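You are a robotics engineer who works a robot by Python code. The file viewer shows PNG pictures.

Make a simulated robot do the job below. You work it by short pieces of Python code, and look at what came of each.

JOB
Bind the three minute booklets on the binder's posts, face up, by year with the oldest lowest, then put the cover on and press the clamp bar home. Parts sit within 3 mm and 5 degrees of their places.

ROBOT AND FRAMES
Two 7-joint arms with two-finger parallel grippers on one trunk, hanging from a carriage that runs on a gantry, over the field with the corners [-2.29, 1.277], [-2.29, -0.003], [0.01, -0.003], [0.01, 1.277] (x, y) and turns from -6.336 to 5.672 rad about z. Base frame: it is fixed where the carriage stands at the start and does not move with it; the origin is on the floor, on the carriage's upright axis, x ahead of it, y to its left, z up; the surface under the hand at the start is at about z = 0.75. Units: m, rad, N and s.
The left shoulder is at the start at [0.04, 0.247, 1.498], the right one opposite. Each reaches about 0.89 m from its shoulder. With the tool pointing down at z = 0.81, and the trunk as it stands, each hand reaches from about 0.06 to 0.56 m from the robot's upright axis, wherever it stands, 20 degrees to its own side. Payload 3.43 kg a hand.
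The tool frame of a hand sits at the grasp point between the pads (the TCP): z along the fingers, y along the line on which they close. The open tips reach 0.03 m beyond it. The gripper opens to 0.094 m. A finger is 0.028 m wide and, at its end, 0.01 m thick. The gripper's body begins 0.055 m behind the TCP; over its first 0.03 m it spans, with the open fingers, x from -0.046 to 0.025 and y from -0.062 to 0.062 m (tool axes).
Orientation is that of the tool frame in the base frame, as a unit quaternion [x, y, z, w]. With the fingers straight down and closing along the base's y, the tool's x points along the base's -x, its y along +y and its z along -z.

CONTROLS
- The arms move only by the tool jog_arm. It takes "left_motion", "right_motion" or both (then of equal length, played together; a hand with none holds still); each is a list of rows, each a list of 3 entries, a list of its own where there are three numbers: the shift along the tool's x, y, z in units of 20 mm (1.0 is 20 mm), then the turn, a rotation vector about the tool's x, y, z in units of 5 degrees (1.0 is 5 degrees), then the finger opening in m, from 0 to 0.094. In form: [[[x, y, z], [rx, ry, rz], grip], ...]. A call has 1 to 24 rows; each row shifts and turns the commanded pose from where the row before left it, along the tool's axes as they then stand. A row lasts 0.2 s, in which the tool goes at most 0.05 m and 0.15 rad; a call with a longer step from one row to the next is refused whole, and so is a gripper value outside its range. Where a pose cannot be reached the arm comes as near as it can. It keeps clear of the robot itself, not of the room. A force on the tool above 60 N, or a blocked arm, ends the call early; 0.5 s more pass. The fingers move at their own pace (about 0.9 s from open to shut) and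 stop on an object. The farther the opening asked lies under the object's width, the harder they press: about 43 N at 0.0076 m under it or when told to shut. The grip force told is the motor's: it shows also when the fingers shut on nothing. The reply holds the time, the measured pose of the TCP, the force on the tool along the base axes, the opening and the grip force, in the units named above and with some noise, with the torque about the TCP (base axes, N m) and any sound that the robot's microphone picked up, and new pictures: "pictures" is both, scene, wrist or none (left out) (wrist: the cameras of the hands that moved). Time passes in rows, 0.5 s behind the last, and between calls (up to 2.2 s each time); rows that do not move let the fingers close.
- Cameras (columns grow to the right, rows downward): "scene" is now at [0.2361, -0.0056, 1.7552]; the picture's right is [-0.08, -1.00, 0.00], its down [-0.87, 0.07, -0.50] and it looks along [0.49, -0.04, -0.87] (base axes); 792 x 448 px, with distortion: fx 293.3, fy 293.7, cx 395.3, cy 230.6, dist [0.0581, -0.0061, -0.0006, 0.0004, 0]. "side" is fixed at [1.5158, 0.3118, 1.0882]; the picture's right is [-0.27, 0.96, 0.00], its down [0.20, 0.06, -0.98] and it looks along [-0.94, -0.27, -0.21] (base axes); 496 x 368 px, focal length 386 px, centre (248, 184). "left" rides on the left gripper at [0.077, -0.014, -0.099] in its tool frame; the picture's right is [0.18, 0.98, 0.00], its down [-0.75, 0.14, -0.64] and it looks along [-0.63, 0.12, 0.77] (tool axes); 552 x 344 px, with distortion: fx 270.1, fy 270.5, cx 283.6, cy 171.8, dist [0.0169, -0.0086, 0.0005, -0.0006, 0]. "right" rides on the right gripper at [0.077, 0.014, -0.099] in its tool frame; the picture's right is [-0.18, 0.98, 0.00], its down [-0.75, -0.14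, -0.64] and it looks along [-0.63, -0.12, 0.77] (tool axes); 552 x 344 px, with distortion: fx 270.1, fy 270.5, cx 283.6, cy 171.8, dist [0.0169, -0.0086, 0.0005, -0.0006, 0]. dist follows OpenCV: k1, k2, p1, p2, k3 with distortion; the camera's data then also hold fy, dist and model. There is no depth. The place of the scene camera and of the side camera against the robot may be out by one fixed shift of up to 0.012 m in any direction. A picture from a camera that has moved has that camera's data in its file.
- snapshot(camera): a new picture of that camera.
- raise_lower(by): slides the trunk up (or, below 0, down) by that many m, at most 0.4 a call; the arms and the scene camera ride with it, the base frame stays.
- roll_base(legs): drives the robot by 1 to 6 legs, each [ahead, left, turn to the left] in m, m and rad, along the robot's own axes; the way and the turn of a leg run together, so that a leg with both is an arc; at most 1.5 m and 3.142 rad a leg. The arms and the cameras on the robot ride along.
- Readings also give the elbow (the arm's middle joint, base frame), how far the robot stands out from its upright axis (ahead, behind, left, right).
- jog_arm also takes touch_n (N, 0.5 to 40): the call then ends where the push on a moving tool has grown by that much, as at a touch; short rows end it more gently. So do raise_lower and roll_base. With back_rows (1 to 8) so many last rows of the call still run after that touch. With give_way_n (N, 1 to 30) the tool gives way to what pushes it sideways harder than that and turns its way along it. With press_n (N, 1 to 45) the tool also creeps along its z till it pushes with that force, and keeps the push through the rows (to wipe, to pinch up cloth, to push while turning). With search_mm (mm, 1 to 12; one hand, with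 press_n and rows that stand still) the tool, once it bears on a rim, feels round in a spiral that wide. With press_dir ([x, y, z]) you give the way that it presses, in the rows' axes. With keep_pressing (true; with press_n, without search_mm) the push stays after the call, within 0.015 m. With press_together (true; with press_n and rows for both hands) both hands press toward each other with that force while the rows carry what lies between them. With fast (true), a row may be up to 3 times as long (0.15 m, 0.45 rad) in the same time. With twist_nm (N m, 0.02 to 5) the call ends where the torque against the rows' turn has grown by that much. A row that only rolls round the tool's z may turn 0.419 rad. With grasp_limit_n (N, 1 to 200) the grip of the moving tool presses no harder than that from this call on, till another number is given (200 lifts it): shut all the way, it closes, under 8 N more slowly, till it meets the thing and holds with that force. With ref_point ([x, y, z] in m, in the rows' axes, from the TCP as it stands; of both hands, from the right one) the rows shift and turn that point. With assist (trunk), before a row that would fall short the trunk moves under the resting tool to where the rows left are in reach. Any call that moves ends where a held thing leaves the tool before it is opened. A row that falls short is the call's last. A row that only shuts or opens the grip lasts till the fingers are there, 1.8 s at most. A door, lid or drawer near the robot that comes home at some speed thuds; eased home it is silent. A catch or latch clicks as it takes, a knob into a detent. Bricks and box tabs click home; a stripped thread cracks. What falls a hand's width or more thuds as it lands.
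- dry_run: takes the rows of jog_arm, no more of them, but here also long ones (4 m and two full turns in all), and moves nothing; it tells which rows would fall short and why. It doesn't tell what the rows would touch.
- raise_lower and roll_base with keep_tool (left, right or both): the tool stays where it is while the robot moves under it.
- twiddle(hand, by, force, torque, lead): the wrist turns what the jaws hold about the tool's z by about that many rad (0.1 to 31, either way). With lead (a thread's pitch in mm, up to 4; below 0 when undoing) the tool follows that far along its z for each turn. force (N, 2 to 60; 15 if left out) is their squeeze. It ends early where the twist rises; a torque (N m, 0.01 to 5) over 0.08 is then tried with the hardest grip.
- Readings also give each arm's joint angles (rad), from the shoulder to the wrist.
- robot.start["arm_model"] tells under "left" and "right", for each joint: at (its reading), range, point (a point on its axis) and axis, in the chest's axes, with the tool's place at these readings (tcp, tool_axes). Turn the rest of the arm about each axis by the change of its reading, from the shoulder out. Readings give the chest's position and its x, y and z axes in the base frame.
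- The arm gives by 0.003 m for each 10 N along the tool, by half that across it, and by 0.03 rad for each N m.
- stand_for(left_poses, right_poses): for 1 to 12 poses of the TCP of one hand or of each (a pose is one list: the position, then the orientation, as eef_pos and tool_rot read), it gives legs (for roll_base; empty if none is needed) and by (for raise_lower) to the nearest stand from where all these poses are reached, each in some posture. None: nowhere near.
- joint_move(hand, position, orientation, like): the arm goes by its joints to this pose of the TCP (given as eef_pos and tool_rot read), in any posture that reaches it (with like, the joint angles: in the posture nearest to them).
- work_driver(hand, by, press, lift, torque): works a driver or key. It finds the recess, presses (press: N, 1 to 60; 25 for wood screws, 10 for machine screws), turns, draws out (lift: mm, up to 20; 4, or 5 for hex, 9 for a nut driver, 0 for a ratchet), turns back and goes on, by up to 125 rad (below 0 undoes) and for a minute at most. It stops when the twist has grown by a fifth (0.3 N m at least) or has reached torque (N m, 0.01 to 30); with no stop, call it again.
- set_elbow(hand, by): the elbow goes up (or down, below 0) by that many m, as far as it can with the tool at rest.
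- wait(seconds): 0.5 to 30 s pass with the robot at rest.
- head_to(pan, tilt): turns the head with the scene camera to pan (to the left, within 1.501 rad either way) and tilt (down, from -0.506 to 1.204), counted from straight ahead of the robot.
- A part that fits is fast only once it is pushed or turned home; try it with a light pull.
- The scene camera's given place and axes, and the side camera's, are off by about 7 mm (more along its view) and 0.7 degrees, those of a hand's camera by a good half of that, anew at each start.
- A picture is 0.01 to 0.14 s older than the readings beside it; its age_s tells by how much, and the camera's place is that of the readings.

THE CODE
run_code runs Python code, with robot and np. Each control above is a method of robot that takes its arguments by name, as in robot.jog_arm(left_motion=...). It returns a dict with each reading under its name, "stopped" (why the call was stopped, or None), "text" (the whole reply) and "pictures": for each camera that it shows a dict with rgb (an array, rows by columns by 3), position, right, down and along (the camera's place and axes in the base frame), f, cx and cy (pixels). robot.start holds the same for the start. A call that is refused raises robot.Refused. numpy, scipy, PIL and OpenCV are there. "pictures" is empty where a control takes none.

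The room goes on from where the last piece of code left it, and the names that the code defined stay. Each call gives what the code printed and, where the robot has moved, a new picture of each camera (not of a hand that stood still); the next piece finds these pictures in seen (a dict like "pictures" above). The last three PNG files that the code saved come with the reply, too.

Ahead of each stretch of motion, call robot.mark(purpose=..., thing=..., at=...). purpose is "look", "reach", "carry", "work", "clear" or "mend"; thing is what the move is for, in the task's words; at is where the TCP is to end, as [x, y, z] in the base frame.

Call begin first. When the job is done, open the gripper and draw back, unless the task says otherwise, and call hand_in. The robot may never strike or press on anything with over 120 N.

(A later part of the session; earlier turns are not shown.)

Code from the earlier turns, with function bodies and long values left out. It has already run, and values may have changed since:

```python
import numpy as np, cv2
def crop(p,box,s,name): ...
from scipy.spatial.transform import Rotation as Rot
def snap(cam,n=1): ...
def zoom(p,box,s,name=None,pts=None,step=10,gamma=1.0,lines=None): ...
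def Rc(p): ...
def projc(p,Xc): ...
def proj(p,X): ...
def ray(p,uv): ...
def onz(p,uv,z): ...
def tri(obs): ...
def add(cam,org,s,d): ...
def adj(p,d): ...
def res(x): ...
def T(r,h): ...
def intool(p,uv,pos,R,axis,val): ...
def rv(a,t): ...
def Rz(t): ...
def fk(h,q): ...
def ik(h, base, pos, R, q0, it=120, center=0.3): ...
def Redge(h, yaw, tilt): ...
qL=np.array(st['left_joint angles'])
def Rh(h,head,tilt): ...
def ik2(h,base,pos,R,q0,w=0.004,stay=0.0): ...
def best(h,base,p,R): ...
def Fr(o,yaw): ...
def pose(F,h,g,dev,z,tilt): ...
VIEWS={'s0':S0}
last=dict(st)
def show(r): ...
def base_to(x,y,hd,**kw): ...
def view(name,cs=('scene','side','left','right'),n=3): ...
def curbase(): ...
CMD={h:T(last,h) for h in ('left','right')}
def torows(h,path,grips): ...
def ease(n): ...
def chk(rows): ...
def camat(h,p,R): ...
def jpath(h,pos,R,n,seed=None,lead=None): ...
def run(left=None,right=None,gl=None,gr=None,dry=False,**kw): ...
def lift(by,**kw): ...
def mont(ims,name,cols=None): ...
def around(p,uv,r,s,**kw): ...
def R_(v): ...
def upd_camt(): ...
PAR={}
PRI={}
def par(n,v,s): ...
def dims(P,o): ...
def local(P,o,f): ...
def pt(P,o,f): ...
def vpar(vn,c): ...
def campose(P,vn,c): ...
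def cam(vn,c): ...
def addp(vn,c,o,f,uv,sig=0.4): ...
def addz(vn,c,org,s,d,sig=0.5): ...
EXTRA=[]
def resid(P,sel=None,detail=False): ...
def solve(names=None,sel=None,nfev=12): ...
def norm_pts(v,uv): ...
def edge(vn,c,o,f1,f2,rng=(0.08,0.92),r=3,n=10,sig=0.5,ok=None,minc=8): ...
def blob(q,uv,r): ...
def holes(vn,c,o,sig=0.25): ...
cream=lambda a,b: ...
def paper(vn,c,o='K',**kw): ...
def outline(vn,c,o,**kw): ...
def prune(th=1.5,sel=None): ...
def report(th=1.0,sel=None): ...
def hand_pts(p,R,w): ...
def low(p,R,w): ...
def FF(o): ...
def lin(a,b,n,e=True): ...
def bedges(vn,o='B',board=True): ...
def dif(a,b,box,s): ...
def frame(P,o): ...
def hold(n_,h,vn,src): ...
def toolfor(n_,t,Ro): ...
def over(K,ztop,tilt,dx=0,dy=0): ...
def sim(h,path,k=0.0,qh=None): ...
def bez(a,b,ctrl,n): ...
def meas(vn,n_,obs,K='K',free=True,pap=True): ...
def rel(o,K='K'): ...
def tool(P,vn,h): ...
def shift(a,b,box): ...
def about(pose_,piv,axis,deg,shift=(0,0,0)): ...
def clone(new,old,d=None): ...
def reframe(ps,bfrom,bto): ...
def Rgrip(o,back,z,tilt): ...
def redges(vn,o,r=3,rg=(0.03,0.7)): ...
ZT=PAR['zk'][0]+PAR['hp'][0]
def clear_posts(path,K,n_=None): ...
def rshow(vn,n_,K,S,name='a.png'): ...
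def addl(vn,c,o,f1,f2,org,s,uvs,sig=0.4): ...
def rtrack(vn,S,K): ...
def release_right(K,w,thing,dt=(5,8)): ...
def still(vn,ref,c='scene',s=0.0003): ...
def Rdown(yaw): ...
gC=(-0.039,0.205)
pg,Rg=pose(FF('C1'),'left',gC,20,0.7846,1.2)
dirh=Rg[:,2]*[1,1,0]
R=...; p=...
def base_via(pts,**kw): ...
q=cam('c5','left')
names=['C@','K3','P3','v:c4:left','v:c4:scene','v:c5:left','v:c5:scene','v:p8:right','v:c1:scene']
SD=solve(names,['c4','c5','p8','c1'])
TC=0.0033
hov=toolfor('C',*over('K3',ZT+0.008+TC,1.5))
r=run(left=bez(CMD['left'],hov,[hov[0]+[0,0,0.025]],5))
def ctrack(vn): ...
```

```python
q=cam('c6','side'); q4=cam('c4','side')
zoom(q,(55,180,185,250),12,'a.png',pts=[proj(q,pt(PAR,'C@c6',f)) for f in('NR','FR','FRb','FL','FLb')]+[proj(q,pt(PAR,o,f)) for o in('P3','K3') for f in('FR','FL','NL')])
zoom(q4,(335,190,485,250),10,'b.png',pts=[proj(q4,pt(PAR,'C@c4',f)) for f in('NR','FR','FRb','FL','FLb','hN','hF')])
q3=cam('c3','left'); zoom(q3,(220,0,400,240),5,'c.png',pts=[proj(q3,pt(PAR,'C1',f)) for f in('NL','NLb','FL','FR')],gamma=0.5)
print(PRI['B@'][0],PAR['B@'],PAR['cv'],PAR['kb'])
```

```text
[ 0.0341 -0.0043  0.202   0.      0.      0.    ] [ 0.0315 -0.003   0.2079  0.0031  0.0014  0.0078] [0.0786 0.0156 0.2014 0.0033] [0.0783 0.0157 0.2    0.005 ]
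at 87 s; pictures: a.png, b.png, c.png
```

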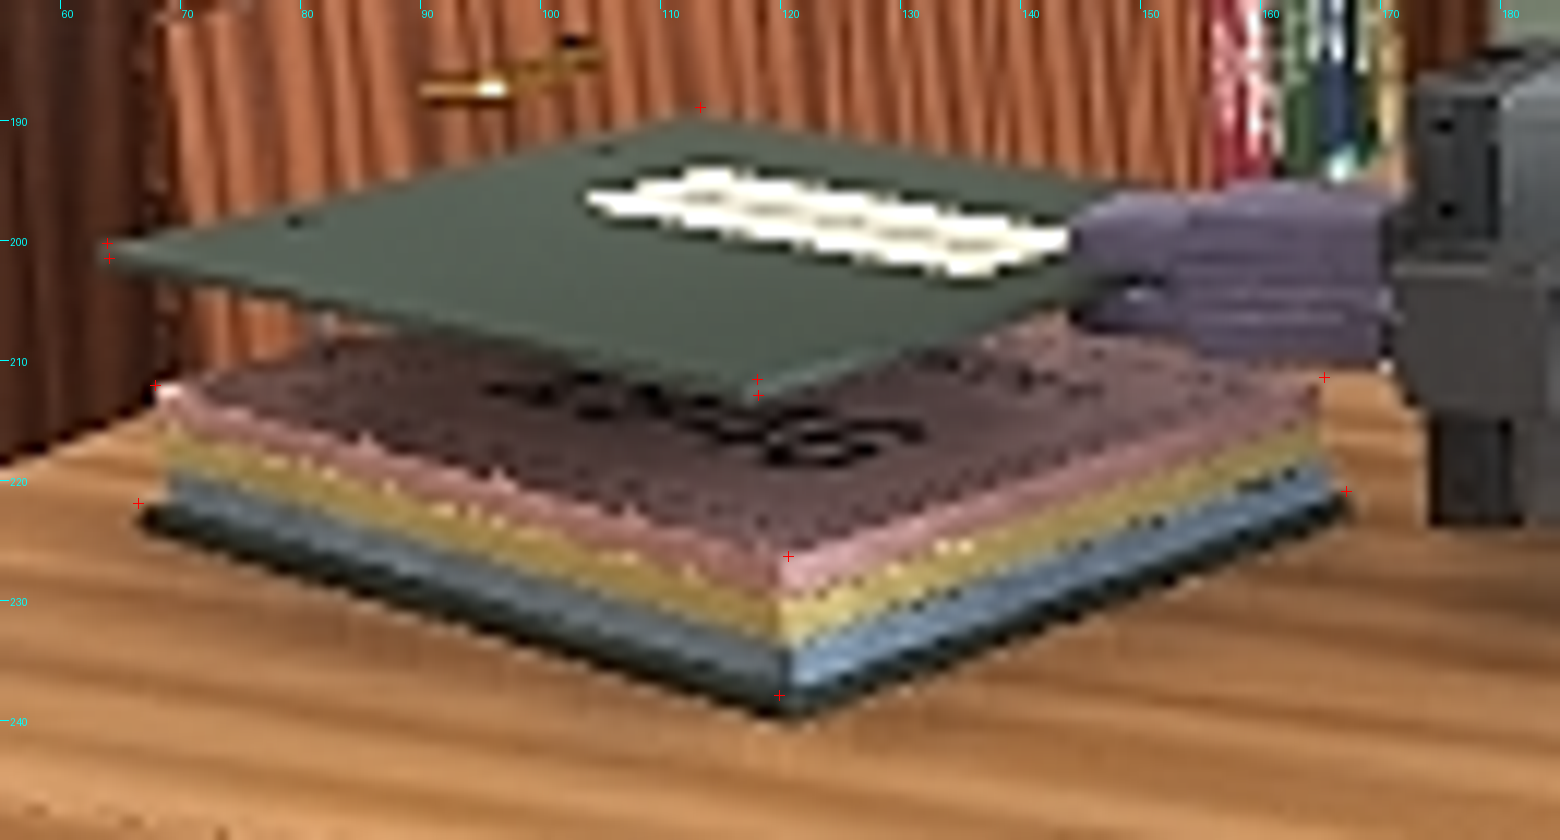

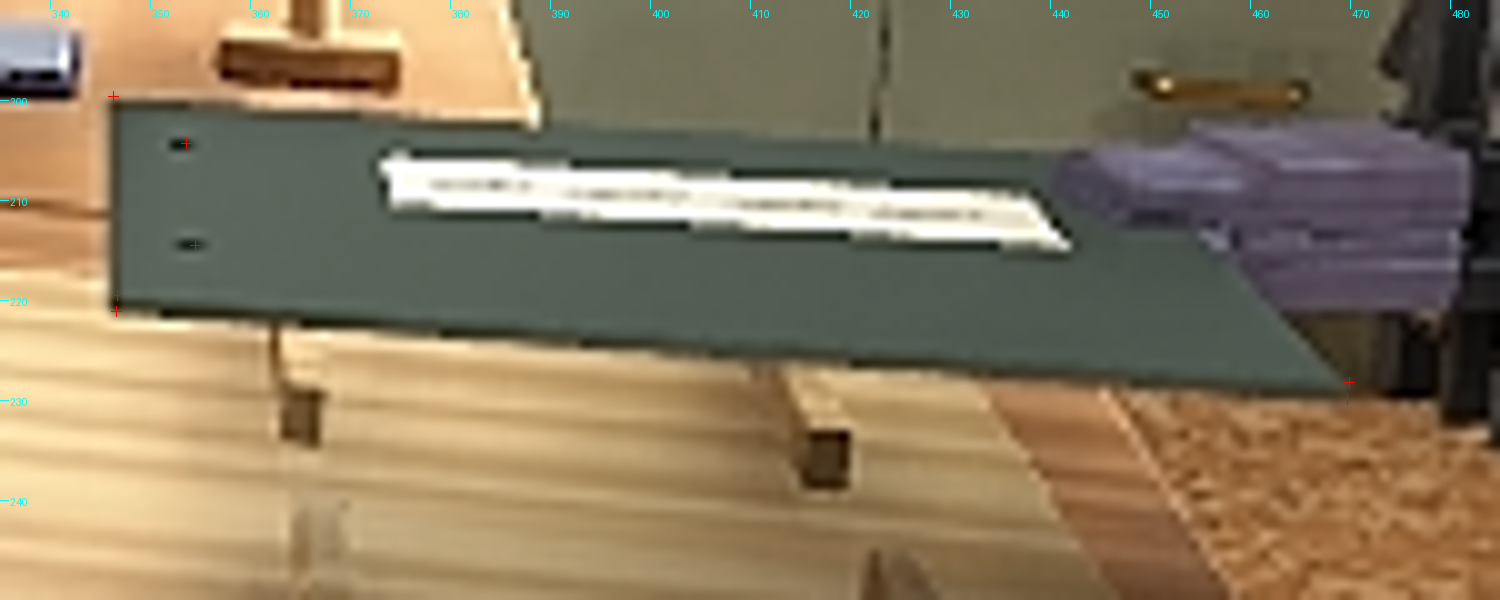

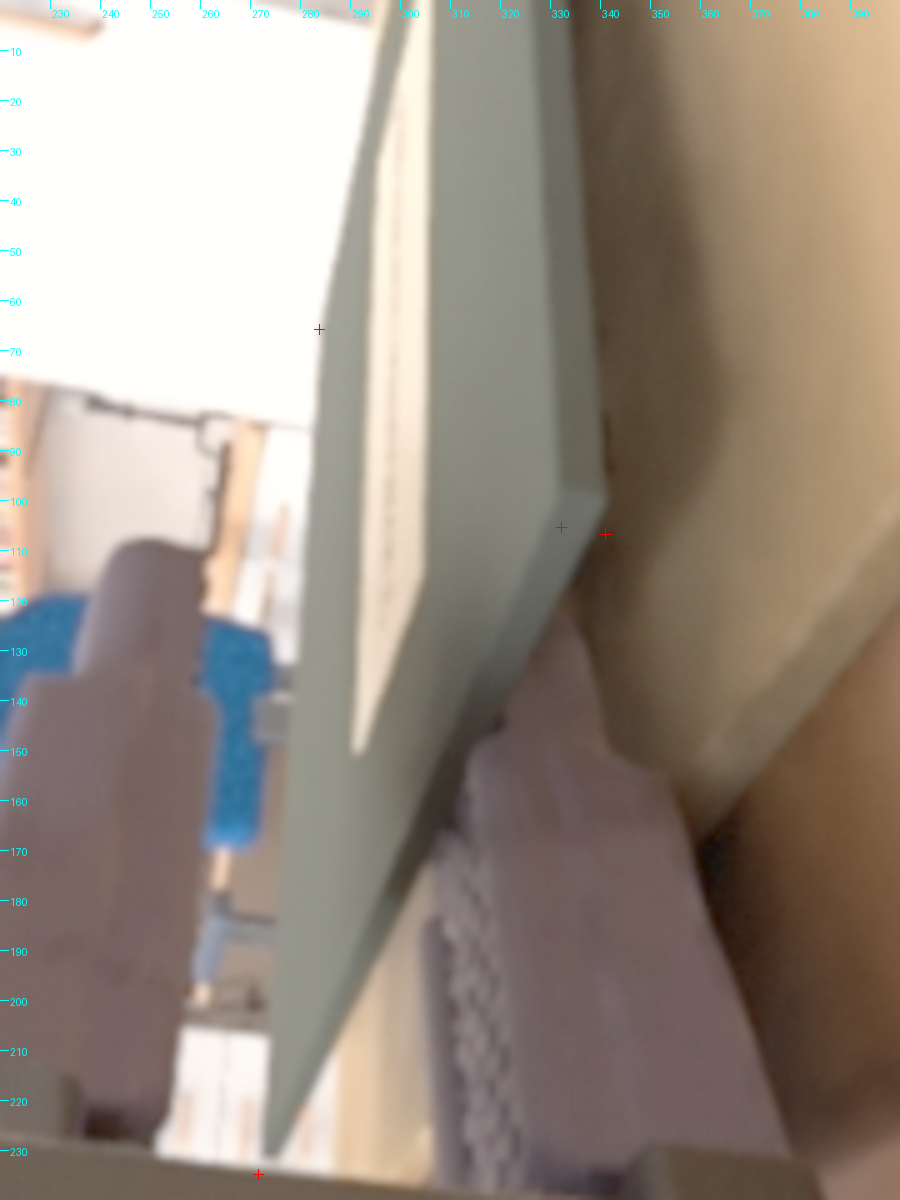

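```python
CMD['left']=tool(PAR,'c6','left')
r=run(left=lin(CMD['left'],toolfor('C',*over('K3',ZT+0.003+TC,1.5,0,0.0004)),2))
V=view('c7',('left','scene'),5); o=ctrack('c7')
if max(np.hypot(*x[:2]) for x in o)<2.2:
    CMD['left']=tool(PAR,'c7','left')
    a=toolfor('C',*over('K3',ZT+0.001+TC,1.5,0,0.0004)); b=toolfor('C',*over('K3',ZT-0.002,1.7,0,0.0004)); print(low(*b,0.003))
    r=run(left=[a]+lin(a,b,2,False),touch_n=2.5)
    V=view('c8',('left','scene','side'),5)
    mont([zoom(V['left'],(260,0,360,110),8,gamma=0.6),zoom(V['side'],(55,180,155,250),10)],'b.png'); zoom(V['scene'],(225,180,295,245),14,'c.png',gamma=0.7)
```

```text
t 88.0 stopped: None
  left [ 0.667  -0.1668  0.8132] head -87.8 tilt 1.1 roll -0.3 F [0.0, 0.1, -1.2] M [0.13, 0.01, 0.03] w 0.0031 42.9 elb [0.4  0.23 0.92] q [-0.07  0.67  0.22  1.31 -0.77  0.58  1.92]
  right [-0.2647 -0.6748  0.9316] head -18.6 tilt 12.1 roll -0.2 F [-0.2, 1.9, 0.2] M [0.03, 0.01, -0.01] w 0.0169 0.1 elb [-0.44 -0.3   1.02] q [-0.46  0.97  0.82  1.31 -1.22  0.7   1.96]
  chest [-0.0005, 0.0015, 1.1856] [-0.0019, 0.0039, -0.946] {"left joints allow a turn about the tool's z of": [5.934, -1.396]}
  err left [ 0.0005  0.0002 -0.0005] [-0.0028  0.0019  0.001 ]
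rms 0.6744981723183539 73
rms 0.5952290052018638 73
('c7', 'left') 2 {}
('c7', 'scene') 4 {('C@c7', 'NRb', 'NLb'): [-0.0, -0.3, -0.6, -0.6, -0.7, -1.2, 0.2, 0.2, -0.2]}
hole top - tip (mm) [array([-0.208 ,  0.8257,  6.4431]), array([-0.2081,  0.907 ,  6.4116])] [1.4015 0.0232 0.058 ]
{'body': [0.6398, -0.1118, 0.7603], 'thick': [0.6506, -0.1672, 0.7895], 'tip': [0.6537, -0.1972, 0.7937]}
t 88.9 stopped: None
  left [ 0.6689 -0.1664  0.8047] head -88.3 tilt 1.5 roll -0.4 F [-0.1, -0.1, -1.0] M [0.12, 0.03, -0.01] w 0.0031 42.6 elb [0.41 0.23 0.92] q [-0.05  0.68  0.19  1.27 -0.78  0.6   1.9 ]
  right [-0.2643 -0.6748  0.9314] head -18.6 tilt 12.1 roll -0.2 F [0.0, -0.4, 0.1] M [0.03, 0.01, 0.0] w 0.0169 0.1 elb [-0.44 -0.3   1.02] q [-0.46  0.97  0.82  1.31 -1.22  0.7   1.96]
  chest [-0.0002, 0.0016, 1.1856] [-0.0019, 0.0039, -0.946] {"left joints allow a turn about the tool's z of": [5.934, -1.571]}
  err left [ 0.0024  0.0007 -0.0014] [-0.0004  0.0004 -0.0075]
at 89 s; pictures: scene, left, side, a.png, b.png, c.png
```

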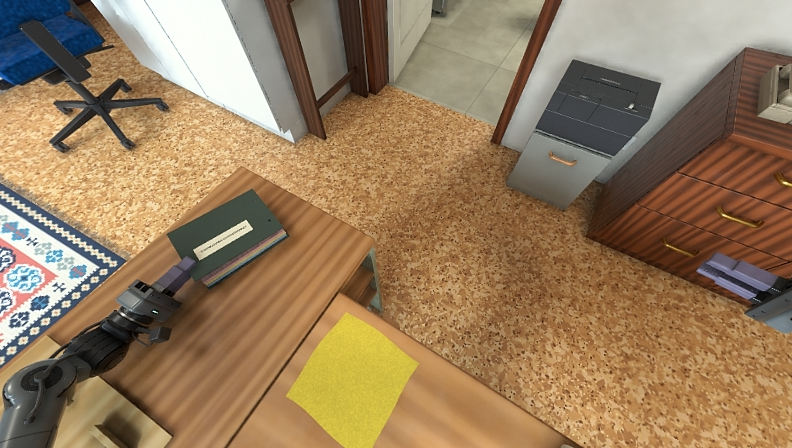

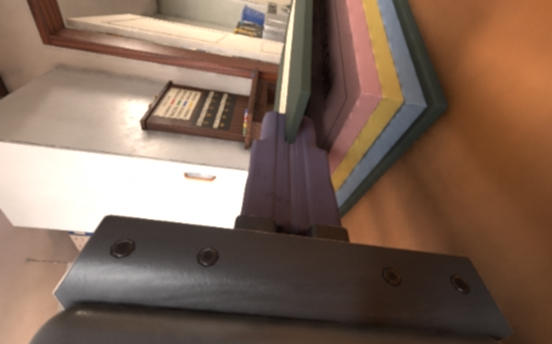

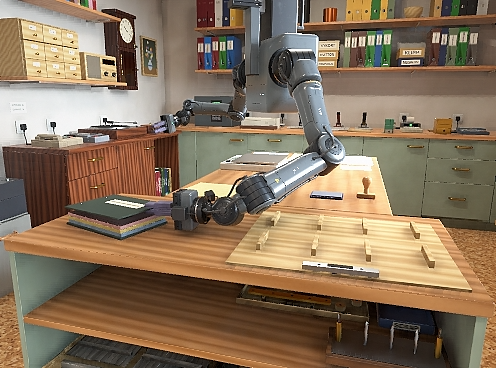

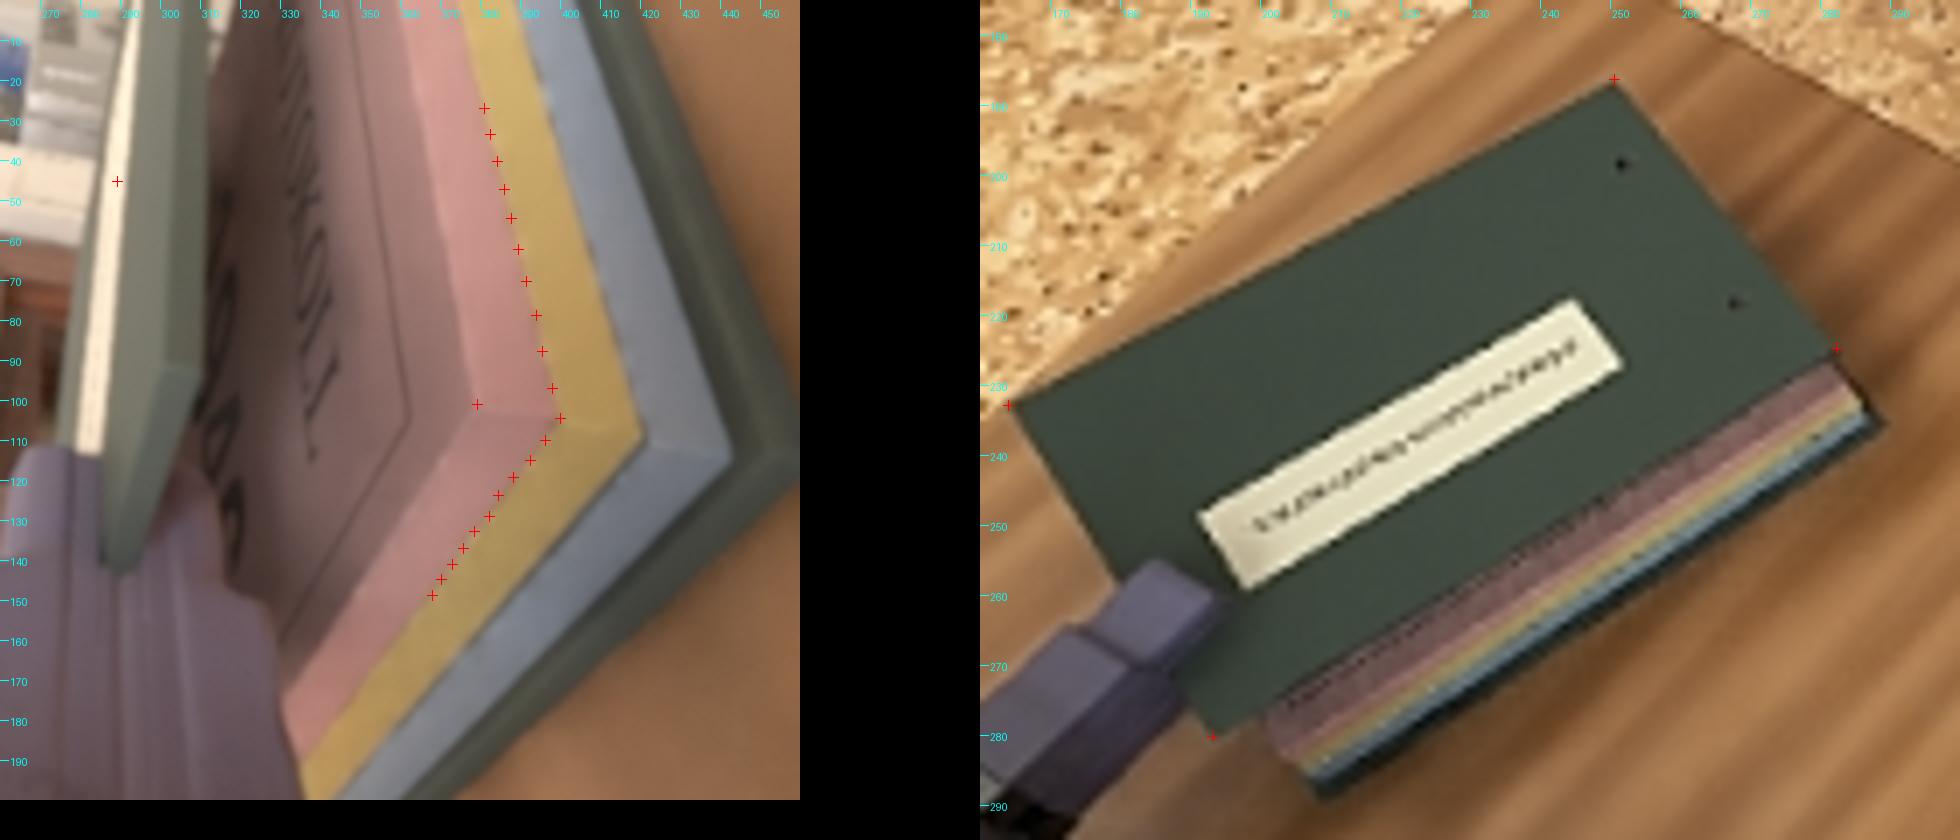

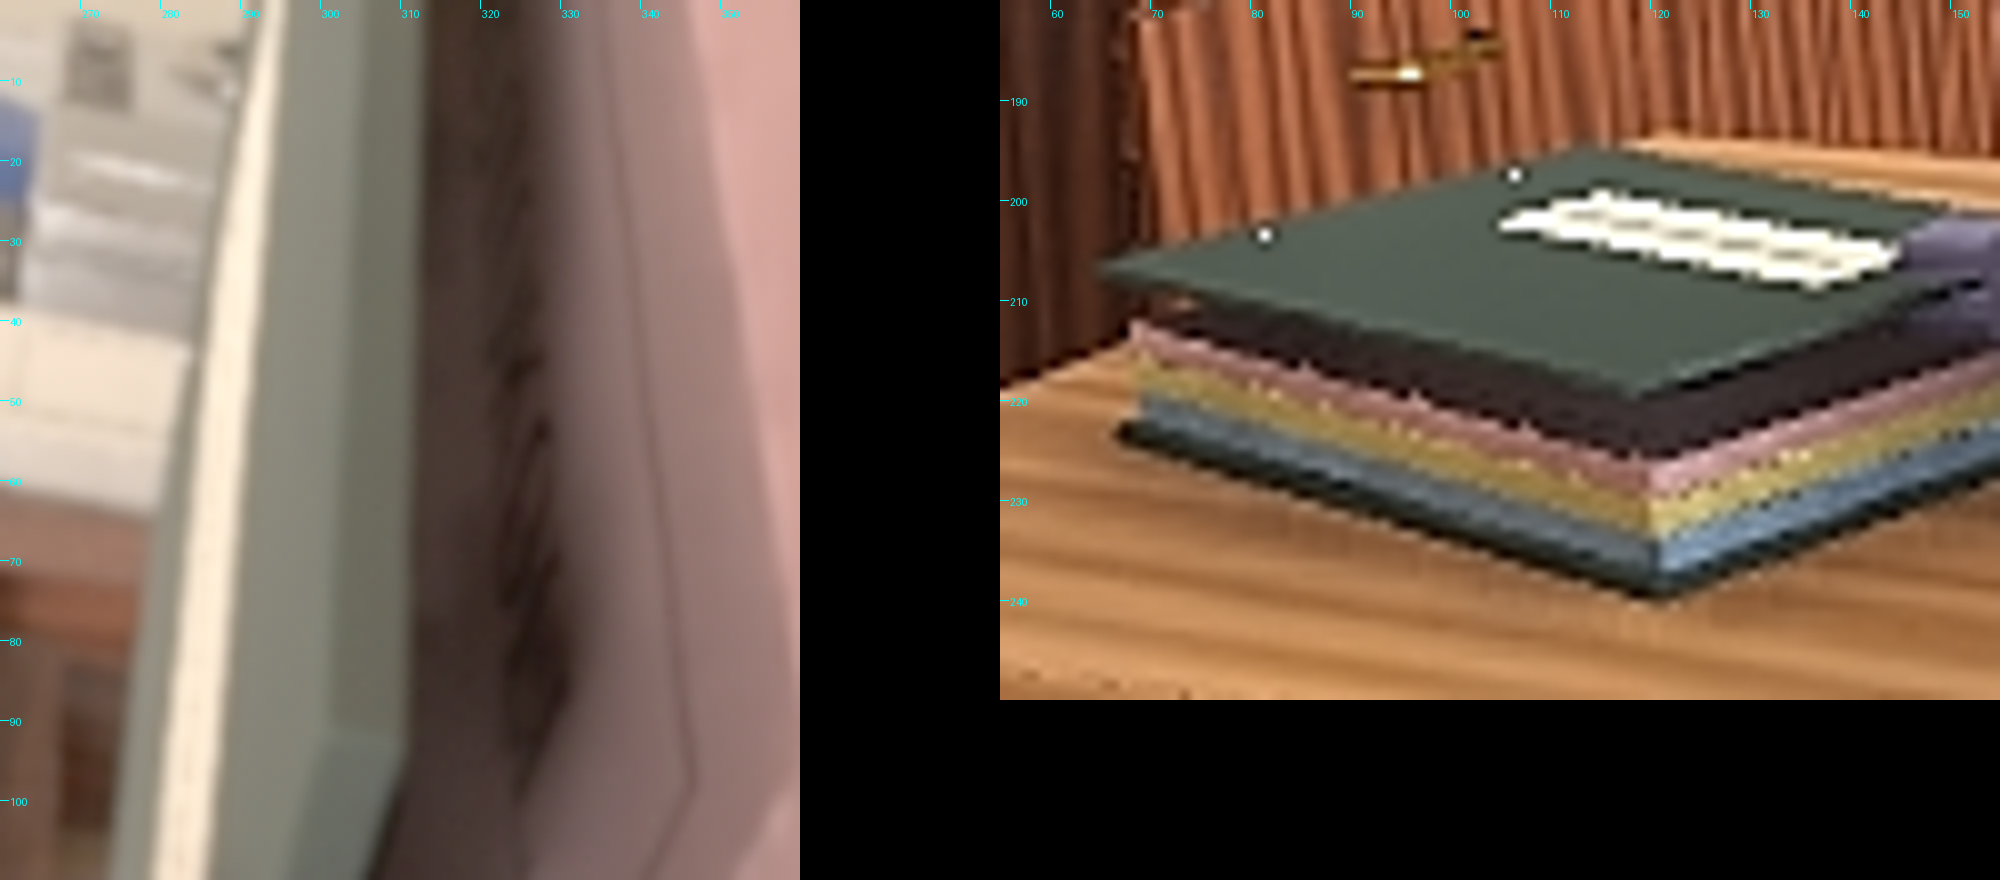

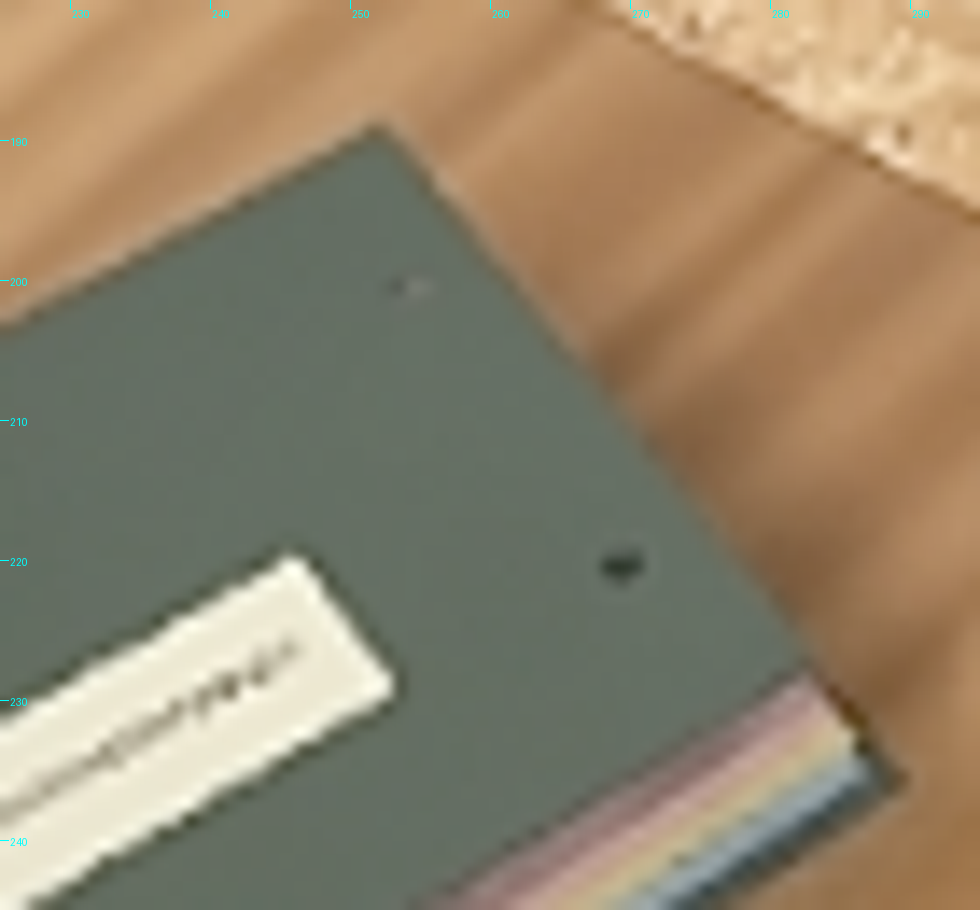

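```python
c=toolfor('C',*over('K3',0.7908,4.7,0,0.0004)); print(c[0],low(*c,0.014))
r=run(left=lin(CMD['left'],c,3),touch_n=3)
if r['stopped'] is None:
    tK,RK=frame(PAR,'K3'); c=CMD['left']; w=0.014
    piv=c[0]+c[1]@[0,w/2+0.010,0.03]
    m=about(c,piv,RK[:,0],4,0.010*RK[:,1]); e=about(c,piv,RK[:,0],8,0.045*RK[:,1]); print(low(*m,w),low(*e,w))
    robot.mark(purpose='clear',thing='the cover',at=e[0].tolist())
    r=run(left=[c,c]+lin(c,m,2,False)+lin(m,e,3,False),gl=w)
V=view('c9',('left','scene','side'),8)
mont([zoom(V['left'],(230,0,430,200),4,gamma=0.6),zoom(V['side'],(55,180,175,250),8)],'a.png'); zoom(V['scene'],(160,175,300,295),8,'b.png',gamma=0.7)
mont([zoom(V['side'],(295,252,390,287),16),zoom(VIEWS['c1']['scene'],(240,175,315,210),16)],'c.png',1)
```

```text
[ 0.6663 -0.1676  0.8069] {'body': [0.6403, -0.1101, 0.7635], 'thick': [0.6508, -0.1665, 0.7846], 'tip': [0.6539, -0.1967, 0.7873]}
t 90.6 stopped: None
  left [ 0.669  -0.1672  0.8056] head -88.3 tilt 4.4 roll -1.7 F [-1.4, 1.1, -1.5] M [0.18, 0.02, -0.24] w 0.0031 43.3 elb [0.41 0.23 0.93] q [-0.06  0.69  0.19  1.31 -0.77  0.54  1.91]
  right [-0.2663 -0.6755  0.931 ] head -18.6 tilt 12.1 roll -0.2 F [-0.7, 1.1, 0.4] M [0.04, 0.02, 0.01] w 0.0169 0.0 elb [-0.44 -0.3   1.02] q [-0.46  0.97  0.82  1.31 -1.22  0.7   1.96]
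  chest [-0.0007, 0.0027, 1.1858] [-0.002, 0.0039, -0.946] {"left joints allow a turn about the tool's z of": [5.934, -1.396]}
  err left [ 0.0027  0.0004 -0.0013] [ 0.0024 -0.0041 -0.009 ]
{'body': [0.6437, -0.0991, 0.7688], 'thick': [0.6538, -0.1568, 0.7862], 'tip': [0.6568, -0.1871, 0.787]} {'body': [0.6544, -0.0646, 0.7741], 'thick': [0.6642, -0.1233, 0.7878], 'tip': [0.6672, -0.1536, 0.7867]}
t 93.4 stopped: None
  left [ 0.6803 -0.1277  0.8089] head -87.7 tilt 12.2 roll -4.2 F [-0.3, 0.2, -0.1] M [-0.01, -0.01, -0.01] w 0.0144 0.0 elb [0.41 0.26 0.95] q [-0.16  0.78  0.26  1.38 -0.8   0.47  1.93]
  right [-0.2658 -0.6756  0.9309] head -18.6 tilt 12.1 roll -0.2 F [0.6, 0.0, 0.2] M [-0.02, -0.01, 0.01] w 0.0169 0.0 elb [-0.44 -0.3   1.02] q [-0.46  0.97  0.82  1.31 -1.22  0.7   1.96]
  chest [-0.0004, 0.0026, 1.1858] [-0.0019, 0.0039, -0.946] {"left joints allow a turn about the tool's z of": [5.76, -1.396]}
  err left [ 0.0015 -0.0003 -0.0015] [ 0.0061 -0.0024 -0.006 ]
at 93 s; pictures: scene, left, side, a.png, b.png, c.png
```

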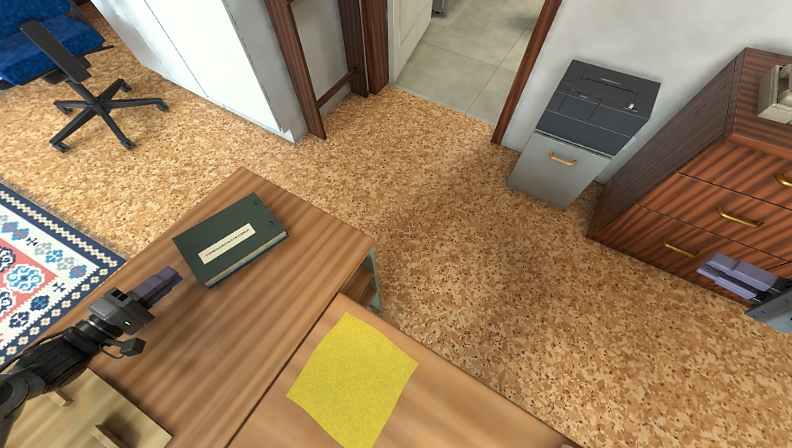

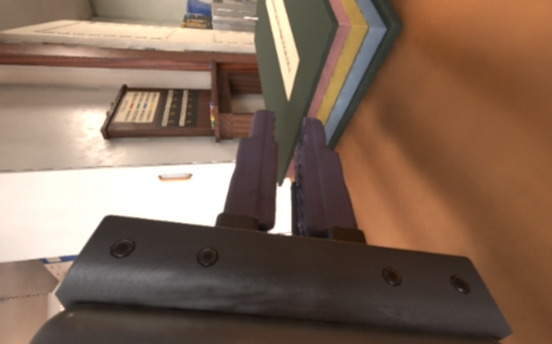

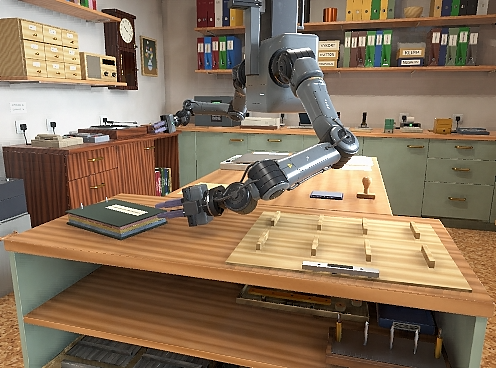

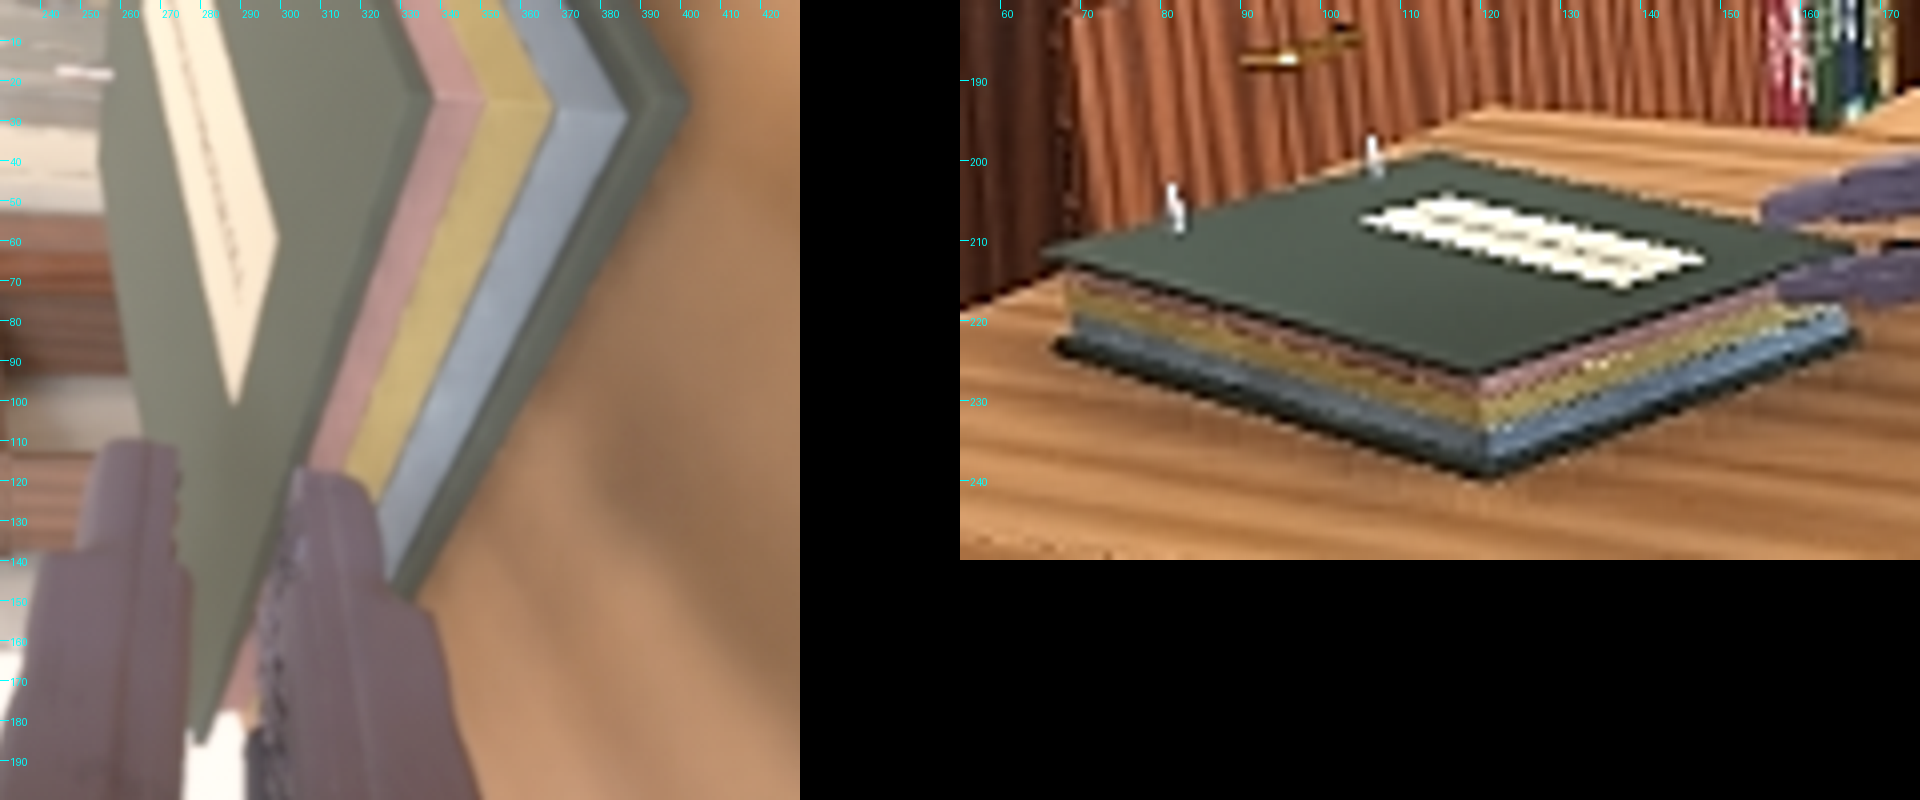

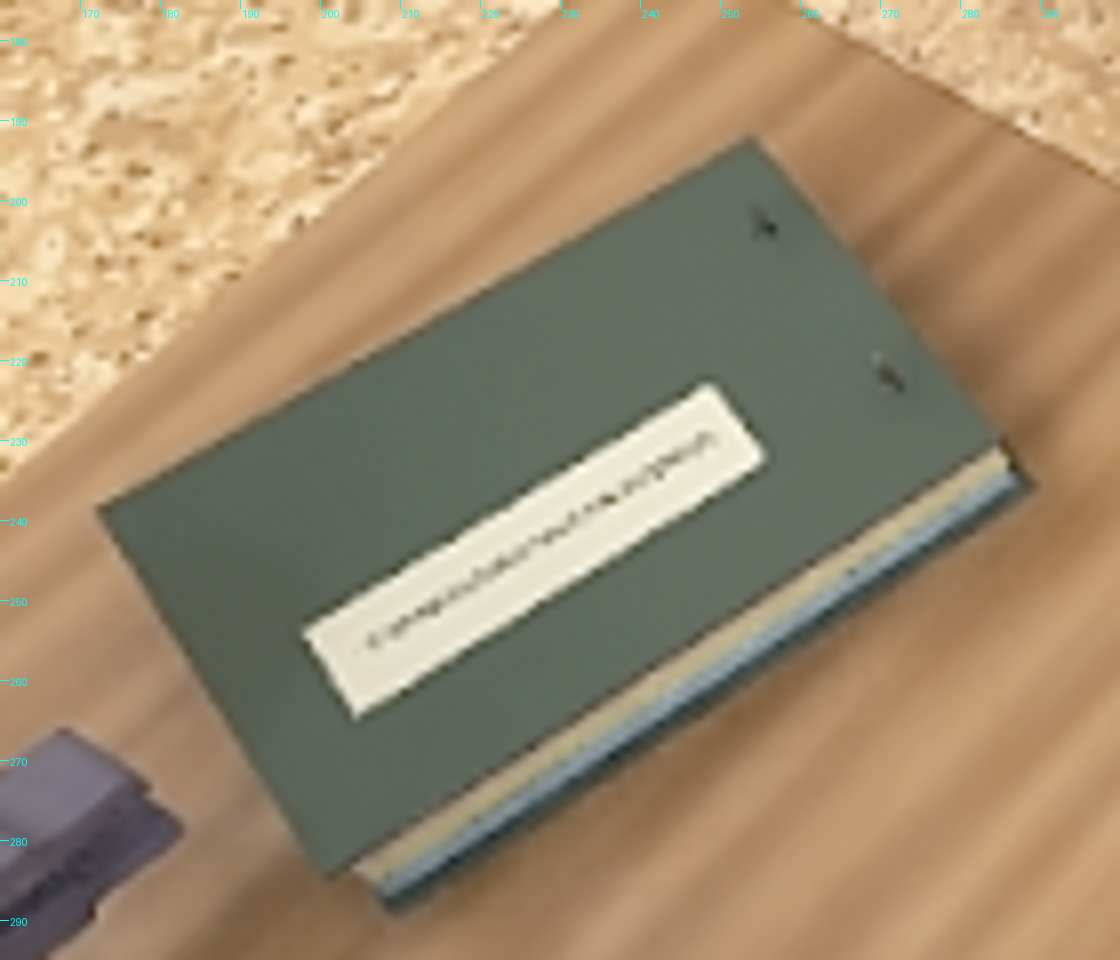

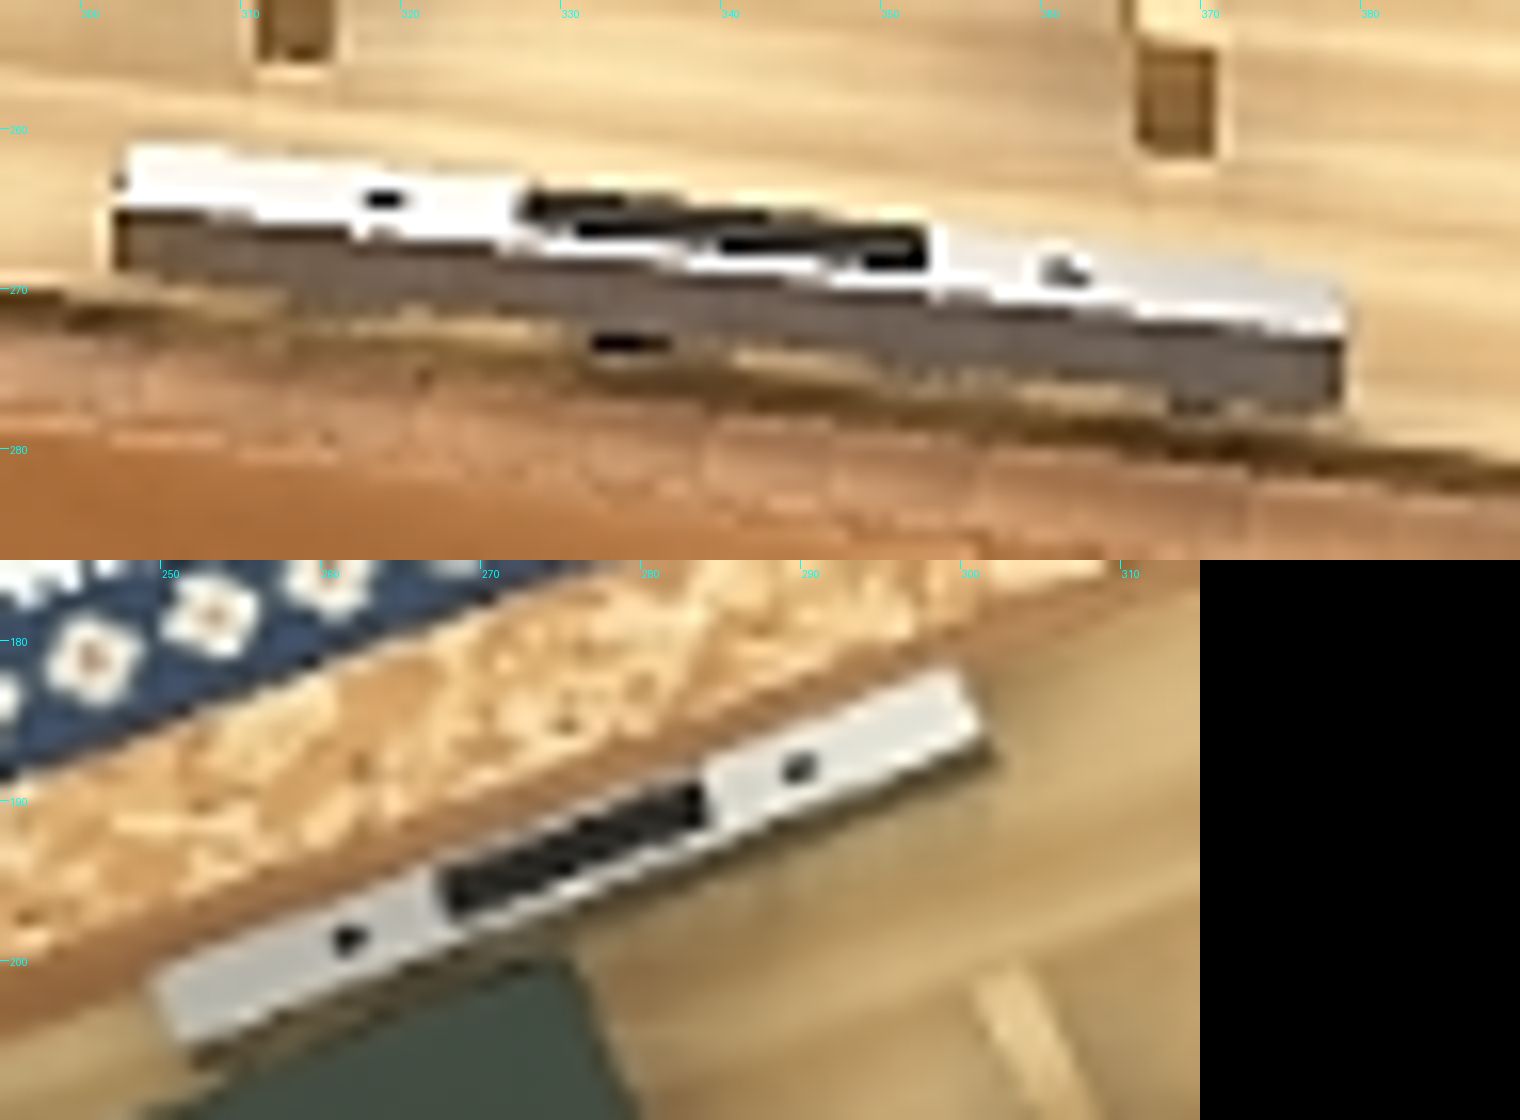

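```python
# bar as object 'R': frame at top centre, x along the bar
par('rb',[0.07,0.010,0.010,0.010],0.004)
_dims0=dims
def dims(P,o): return P['rb'] if o[0]=='R' else _dims0(P,o)
par('R0',[0.8098,0.300,0.765,0,0,1.596],[0.01,0.01,0.005,0.0005,0.0005,0.03])   # F = +y end, L = near (-x) side, R = far side
addz('c9','side',(295,252),16,{'R0.hN':(384,199),'R0.hF':(1066,272),'R0.NR':(112,207),'R0.FR':(1345,338),'R0.FRb':(1345,416),'R0.NRb':(112,277),'R0.NL':(128,142)},0.4)
addz('c1','scene',(240,175-35),16,{'R0.hF':(349,938),'R0.hN':(799,768),'R0.NR':(953,668),'R0.NL':(982,734),'R0.FR':(152,975),'R0.FL':(183,1047)},0.3)
addz('c4','left',(220,0),6,{'R0.NL':(715,310),'R0.NLb':(751,315),'R0.FL':(737,755),'R0.FLb':(785,756),'R0.FR':(708,798)},0.6)
EXTRA.append((['c9'],lambda P:np.array([P['R0'][2]-P['rb'][3]-P['D'][3]])/0.0005))
clone('K4','K3'); par('C4',np.r_[PAR['K3'][:2],PAR['P3'][2]+0.0031,0,0,PAR['K3'][2]],[.01,.01,.0005,.001,.001,.02]); still('c9','c5')
outline('c9','scene','C4',r=2,n=10); edge('c9','scene','C4','NRb','NLb',r=1.5); edge('c9','scene','K4','NRb','NLb',r=2)
addz('c9','left',(230,0),4,{'K4.tF':(55,69),'C4.NLb':(434,97),'C4.FL':(195,745),'C4.FR':(96,165)},0.7)
EXTRA.append((['c9'],lambda P:np.r_[(pt(P,'K4','hN')-pt(P,'C4','hN'))[:2],(pt(P,'K4','hF')-pt(P,'C4','hF'))[:2]]/0.0007))
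SD=solve(['R0','rb','K4','C4','v:c9:scene','v:c9:left'],['c9','c1','c4']); report(0.8,['c9','c1','c4'])
for n_ in('R0','rb','K4','C4','K3'): print(n_,PAR[n_],SD.get(n_))
CMD['left']=tool(PAR,'c9','left')
tb,Rb=frame(PAR,'R0'); Rg=Rdown(np.degrees(PAR['R0'][5])); pg=np.array([tb[0],tb[1],PAR['D'][3]+0.002+0.03]); print(pg)
pre=(pg+[0,0,0.04],Rg)
path=jpath('left',*pre,22,seed=[0.3,0.85,1.1,0.7,-1.0,-1.6,2.2],lead=[0,0,0,-0.6,0,0.3,0])
print(np.array([p for p,R in path])[::2]); print([round(min(v[2] for v in low(*p,0.045).values()),3) for p in path]); run(left=path,gl=0.045,dry=True)
```

```text
rms 0.5171984515253296 223
('c1', 'left') 4 {}
('c1', 'scene') 12 {}
('c4', 'left') 10 {('R0', 'FL'): [0.3, -1.0], ('C@c4', 'FL', 'FR'): [-1.5, -1.4, -0.8, 0.0, 0.3, 0.3]}
('c4', 'scene') 6 {}
('c9', 'left') 4 {}
('c9', 'scene') 4 {}
('c9', 'side') 7 {}
R0 [ 0.8101  0.2999  0.7649  0.     -0.      1.596 ] [0.0007 0.0002 0.0003 0.0005 0.0005 0.0049]
rb [0.0717 0.0088 0.0079 0.0102] [0.0003 0.0009 0.0008 0.0004]
K4 [ 0.6402 -0.377  -0.3037] [0.0007 0.0007 0.0103]
C4 [ 0.6403 -0.377   0.786   0.0002 -0.     -0.3035] [0.0006 0.0005 0.0004 0.001  0.001  0.0025]
K3 [ 0.6404 -0.3792 -0.3013] None
[0.8101 0.2999 0.7865]
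left goal q [ 0.3   0.72  1.18  1.03 -0.15 -1.8   1.41] 0.0001 0.2 [0.47 0.19 0.96]
[[ 0.7009 -0.1234  0.8104]
 [ 0.7558 -0.1064  0.8179]
 [ 0.8194 -0.0711  0.8322]
 [ 0.8784 -0.0147  0.8513]
 [ 0.9199  0.0582  0.8693]
 [ 0.9363  0.1361  0.8796]
 [ 0.9286  0.2053  0.8791]
 [ 0.9042  0.2562  0.8692]
 [ 0.8729  0.2862  0.8549]
 [ 0.8429  0.2989  0.8409]
 [ 0.819   0.3009  0.8302]]
[0.77, 0.772, 0.775, 0.78, 0.788, 0.796, 0.806, 0.815, 0.824, 0.83, 0.834, 0.835, 0.834, 0.83, 0.826, 0.82, 0.814, 0.809, 0.805, 0.801, 0.798, 0.796]
max step 0.04328105098476646 0.1470724957142905
every row is in reach
at 93 s; pictures: scene, side
```

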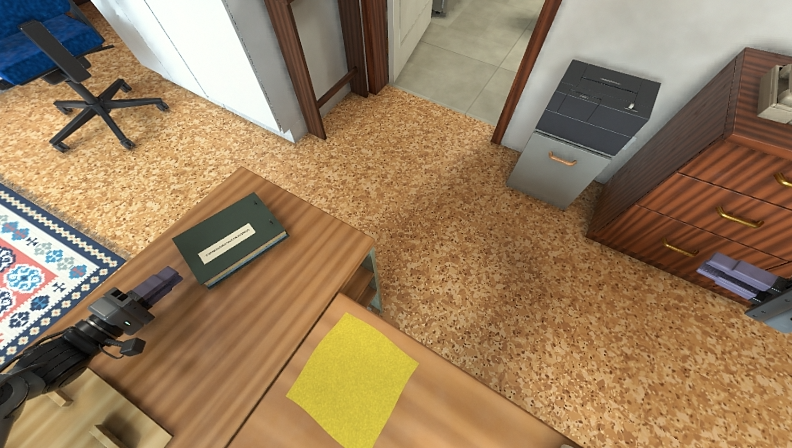

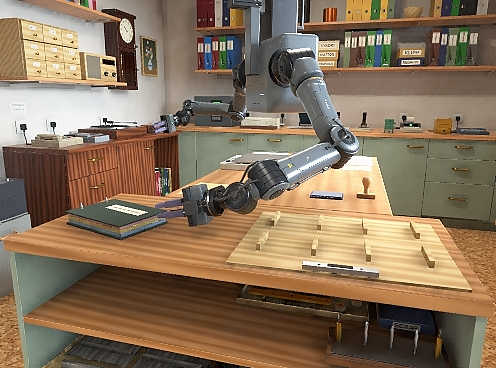

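```python
pj=jpath('left',*pre,24,seed=[0.3,0.85,1.1,0.7,-1.0,-1.6,2.2])
pc=bez(CMD['left'],pre,[(0.71,-0.08,0.90),(0.80,0.24,0.90)],24)
cands={}
for a in(0,0.35,0.7):
    path=[((1-a)*c[0]+a*np.array([j[0][0],j[0][1],c[0][2]]),R_(a*Rot.from_matrix(j[1]@c[1].T).as_rotvec())@c[1]) for c,j in zip(pc,pj)]
    print(a,max(p[0][0] for p in path)); print(sim('left',path,0.02,qL)[2::4].round(2)); cands[a]=path; run(left=path,gl=0.045,dry=True)
```

```text
left goal q [ 0.3   0.72  1.18  1.03 -0.15 -1.8   1.41] 0.0001 0.2 [0.47 0.19 0.96]
0 0.8101336701321706
[[ 0.4   0.28  0.95  0.65  0.13  0.93 -0.23  0.75  0.41  1.51 -0.85  0.28  2.1 ]
 [ 0.39  0.3   0.96  0.64  0.18  0.99 -0.34  0.76  0.65  1.66 -0.99  0.02  2.43]
 [ 0.4   0.33  0.99  0.66  0.23  1.06 -0.43  0.85  0.88  1.63 -1.23 -0.15  2.75]
 [ 0.43  0.34  1.04  0.71  0.29  1.1  -0.48  1.01  0.99  1.36 -1.44 -0.27  2.94]
 [ 0.48  0.32  1.09  0.76  0.32  1.11 -0.42  1.22  0.84  0.96 -1.51 -0.33  3.02]
 [ 0.52  0.26  1.12  0.8   0.33  1.09  0.35  1.35 -0.06  0.45 -1.48 -0.32  2.98]]
max step 0.030333389962349366 0.10492374527322615
left hand would fall short: row 18, 20 (row 18: joint 5, 7 at its end (1 is at the shoulder); short by 0.01 m and 0.052 rad; another posture of the arm reaches the last pose; with assist the robot looks for a place from which the rows are in reach)
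0.35 0.8336219008086738
[[ 0.41  0.27  0.95  0.65  0.13  0.93 -0.2   0.76  0.39  1.47 -0.81  0.27  2.04]
 [ 0.41  0.29  0.96  0.66  0.17  0.98 -0.27  0.79  0.6   1.56 -0.87 -0.04  2.26]
 [ 0.42  0.31  0.99  0.68  0.22  1.05 -0.33  0.88  0.81  1.52 -1.05 -0.33  2.53]
 [ 0.45  0.32  1.03  0.72  0.28  1.09 -0.32  1.02  0.91  1.28 -1.31 -0.54  2.78]
 [ 0.48  0.3   1.08  0.77  0.32  1.1  -0.19  1.18  0.78  0.88 -1.47 -0.62  2.92]
 [ 0.52  0.26  1.11  0.79  0.35  1.08  0.32  1.27  0.36  0.39 -1.48 -0.73  2.85]]
max step 0.03240254271346698 0.11569055566959928
every row is in reach
0.7 0.89266377809168
[[ 0.42  0.27  0.95  0.66  0.13  0.92 -0.17  0.78  0.37  1.42 -0.77  0.27  1.98]
 [ 0.42  0.28  0.96  0.68  0.16  0.97 -0.18  0.81  0.53  1.45 -0.73 -0.08  2.07]
 [ 0.43  0.29  0.98  0.7   0.21  1.02 -0.2   0.87  0.69  1.39 -0.79 -0.47  2.22]
 [ 0.46  0.28  1.    0.73  0.27  1.06 -0.12  0.94  0.85  1.2  -1.05 -0.83  2.42]
 [ 0.49  0.26  1.03  0.76  0.33  1.06  0.1   1.02  0.94  0.85 -1.34 -1.14  2.59]
 [ 0.51  0.25  1.06  0.77  0.36  1.04  0.29  1.09  1.    0.48 -1.42 -1.36  2.63]]
max step 0.03529445365890134 0.12450618137607558
every row is in reach
at 93 s; pictures: scene, side
```

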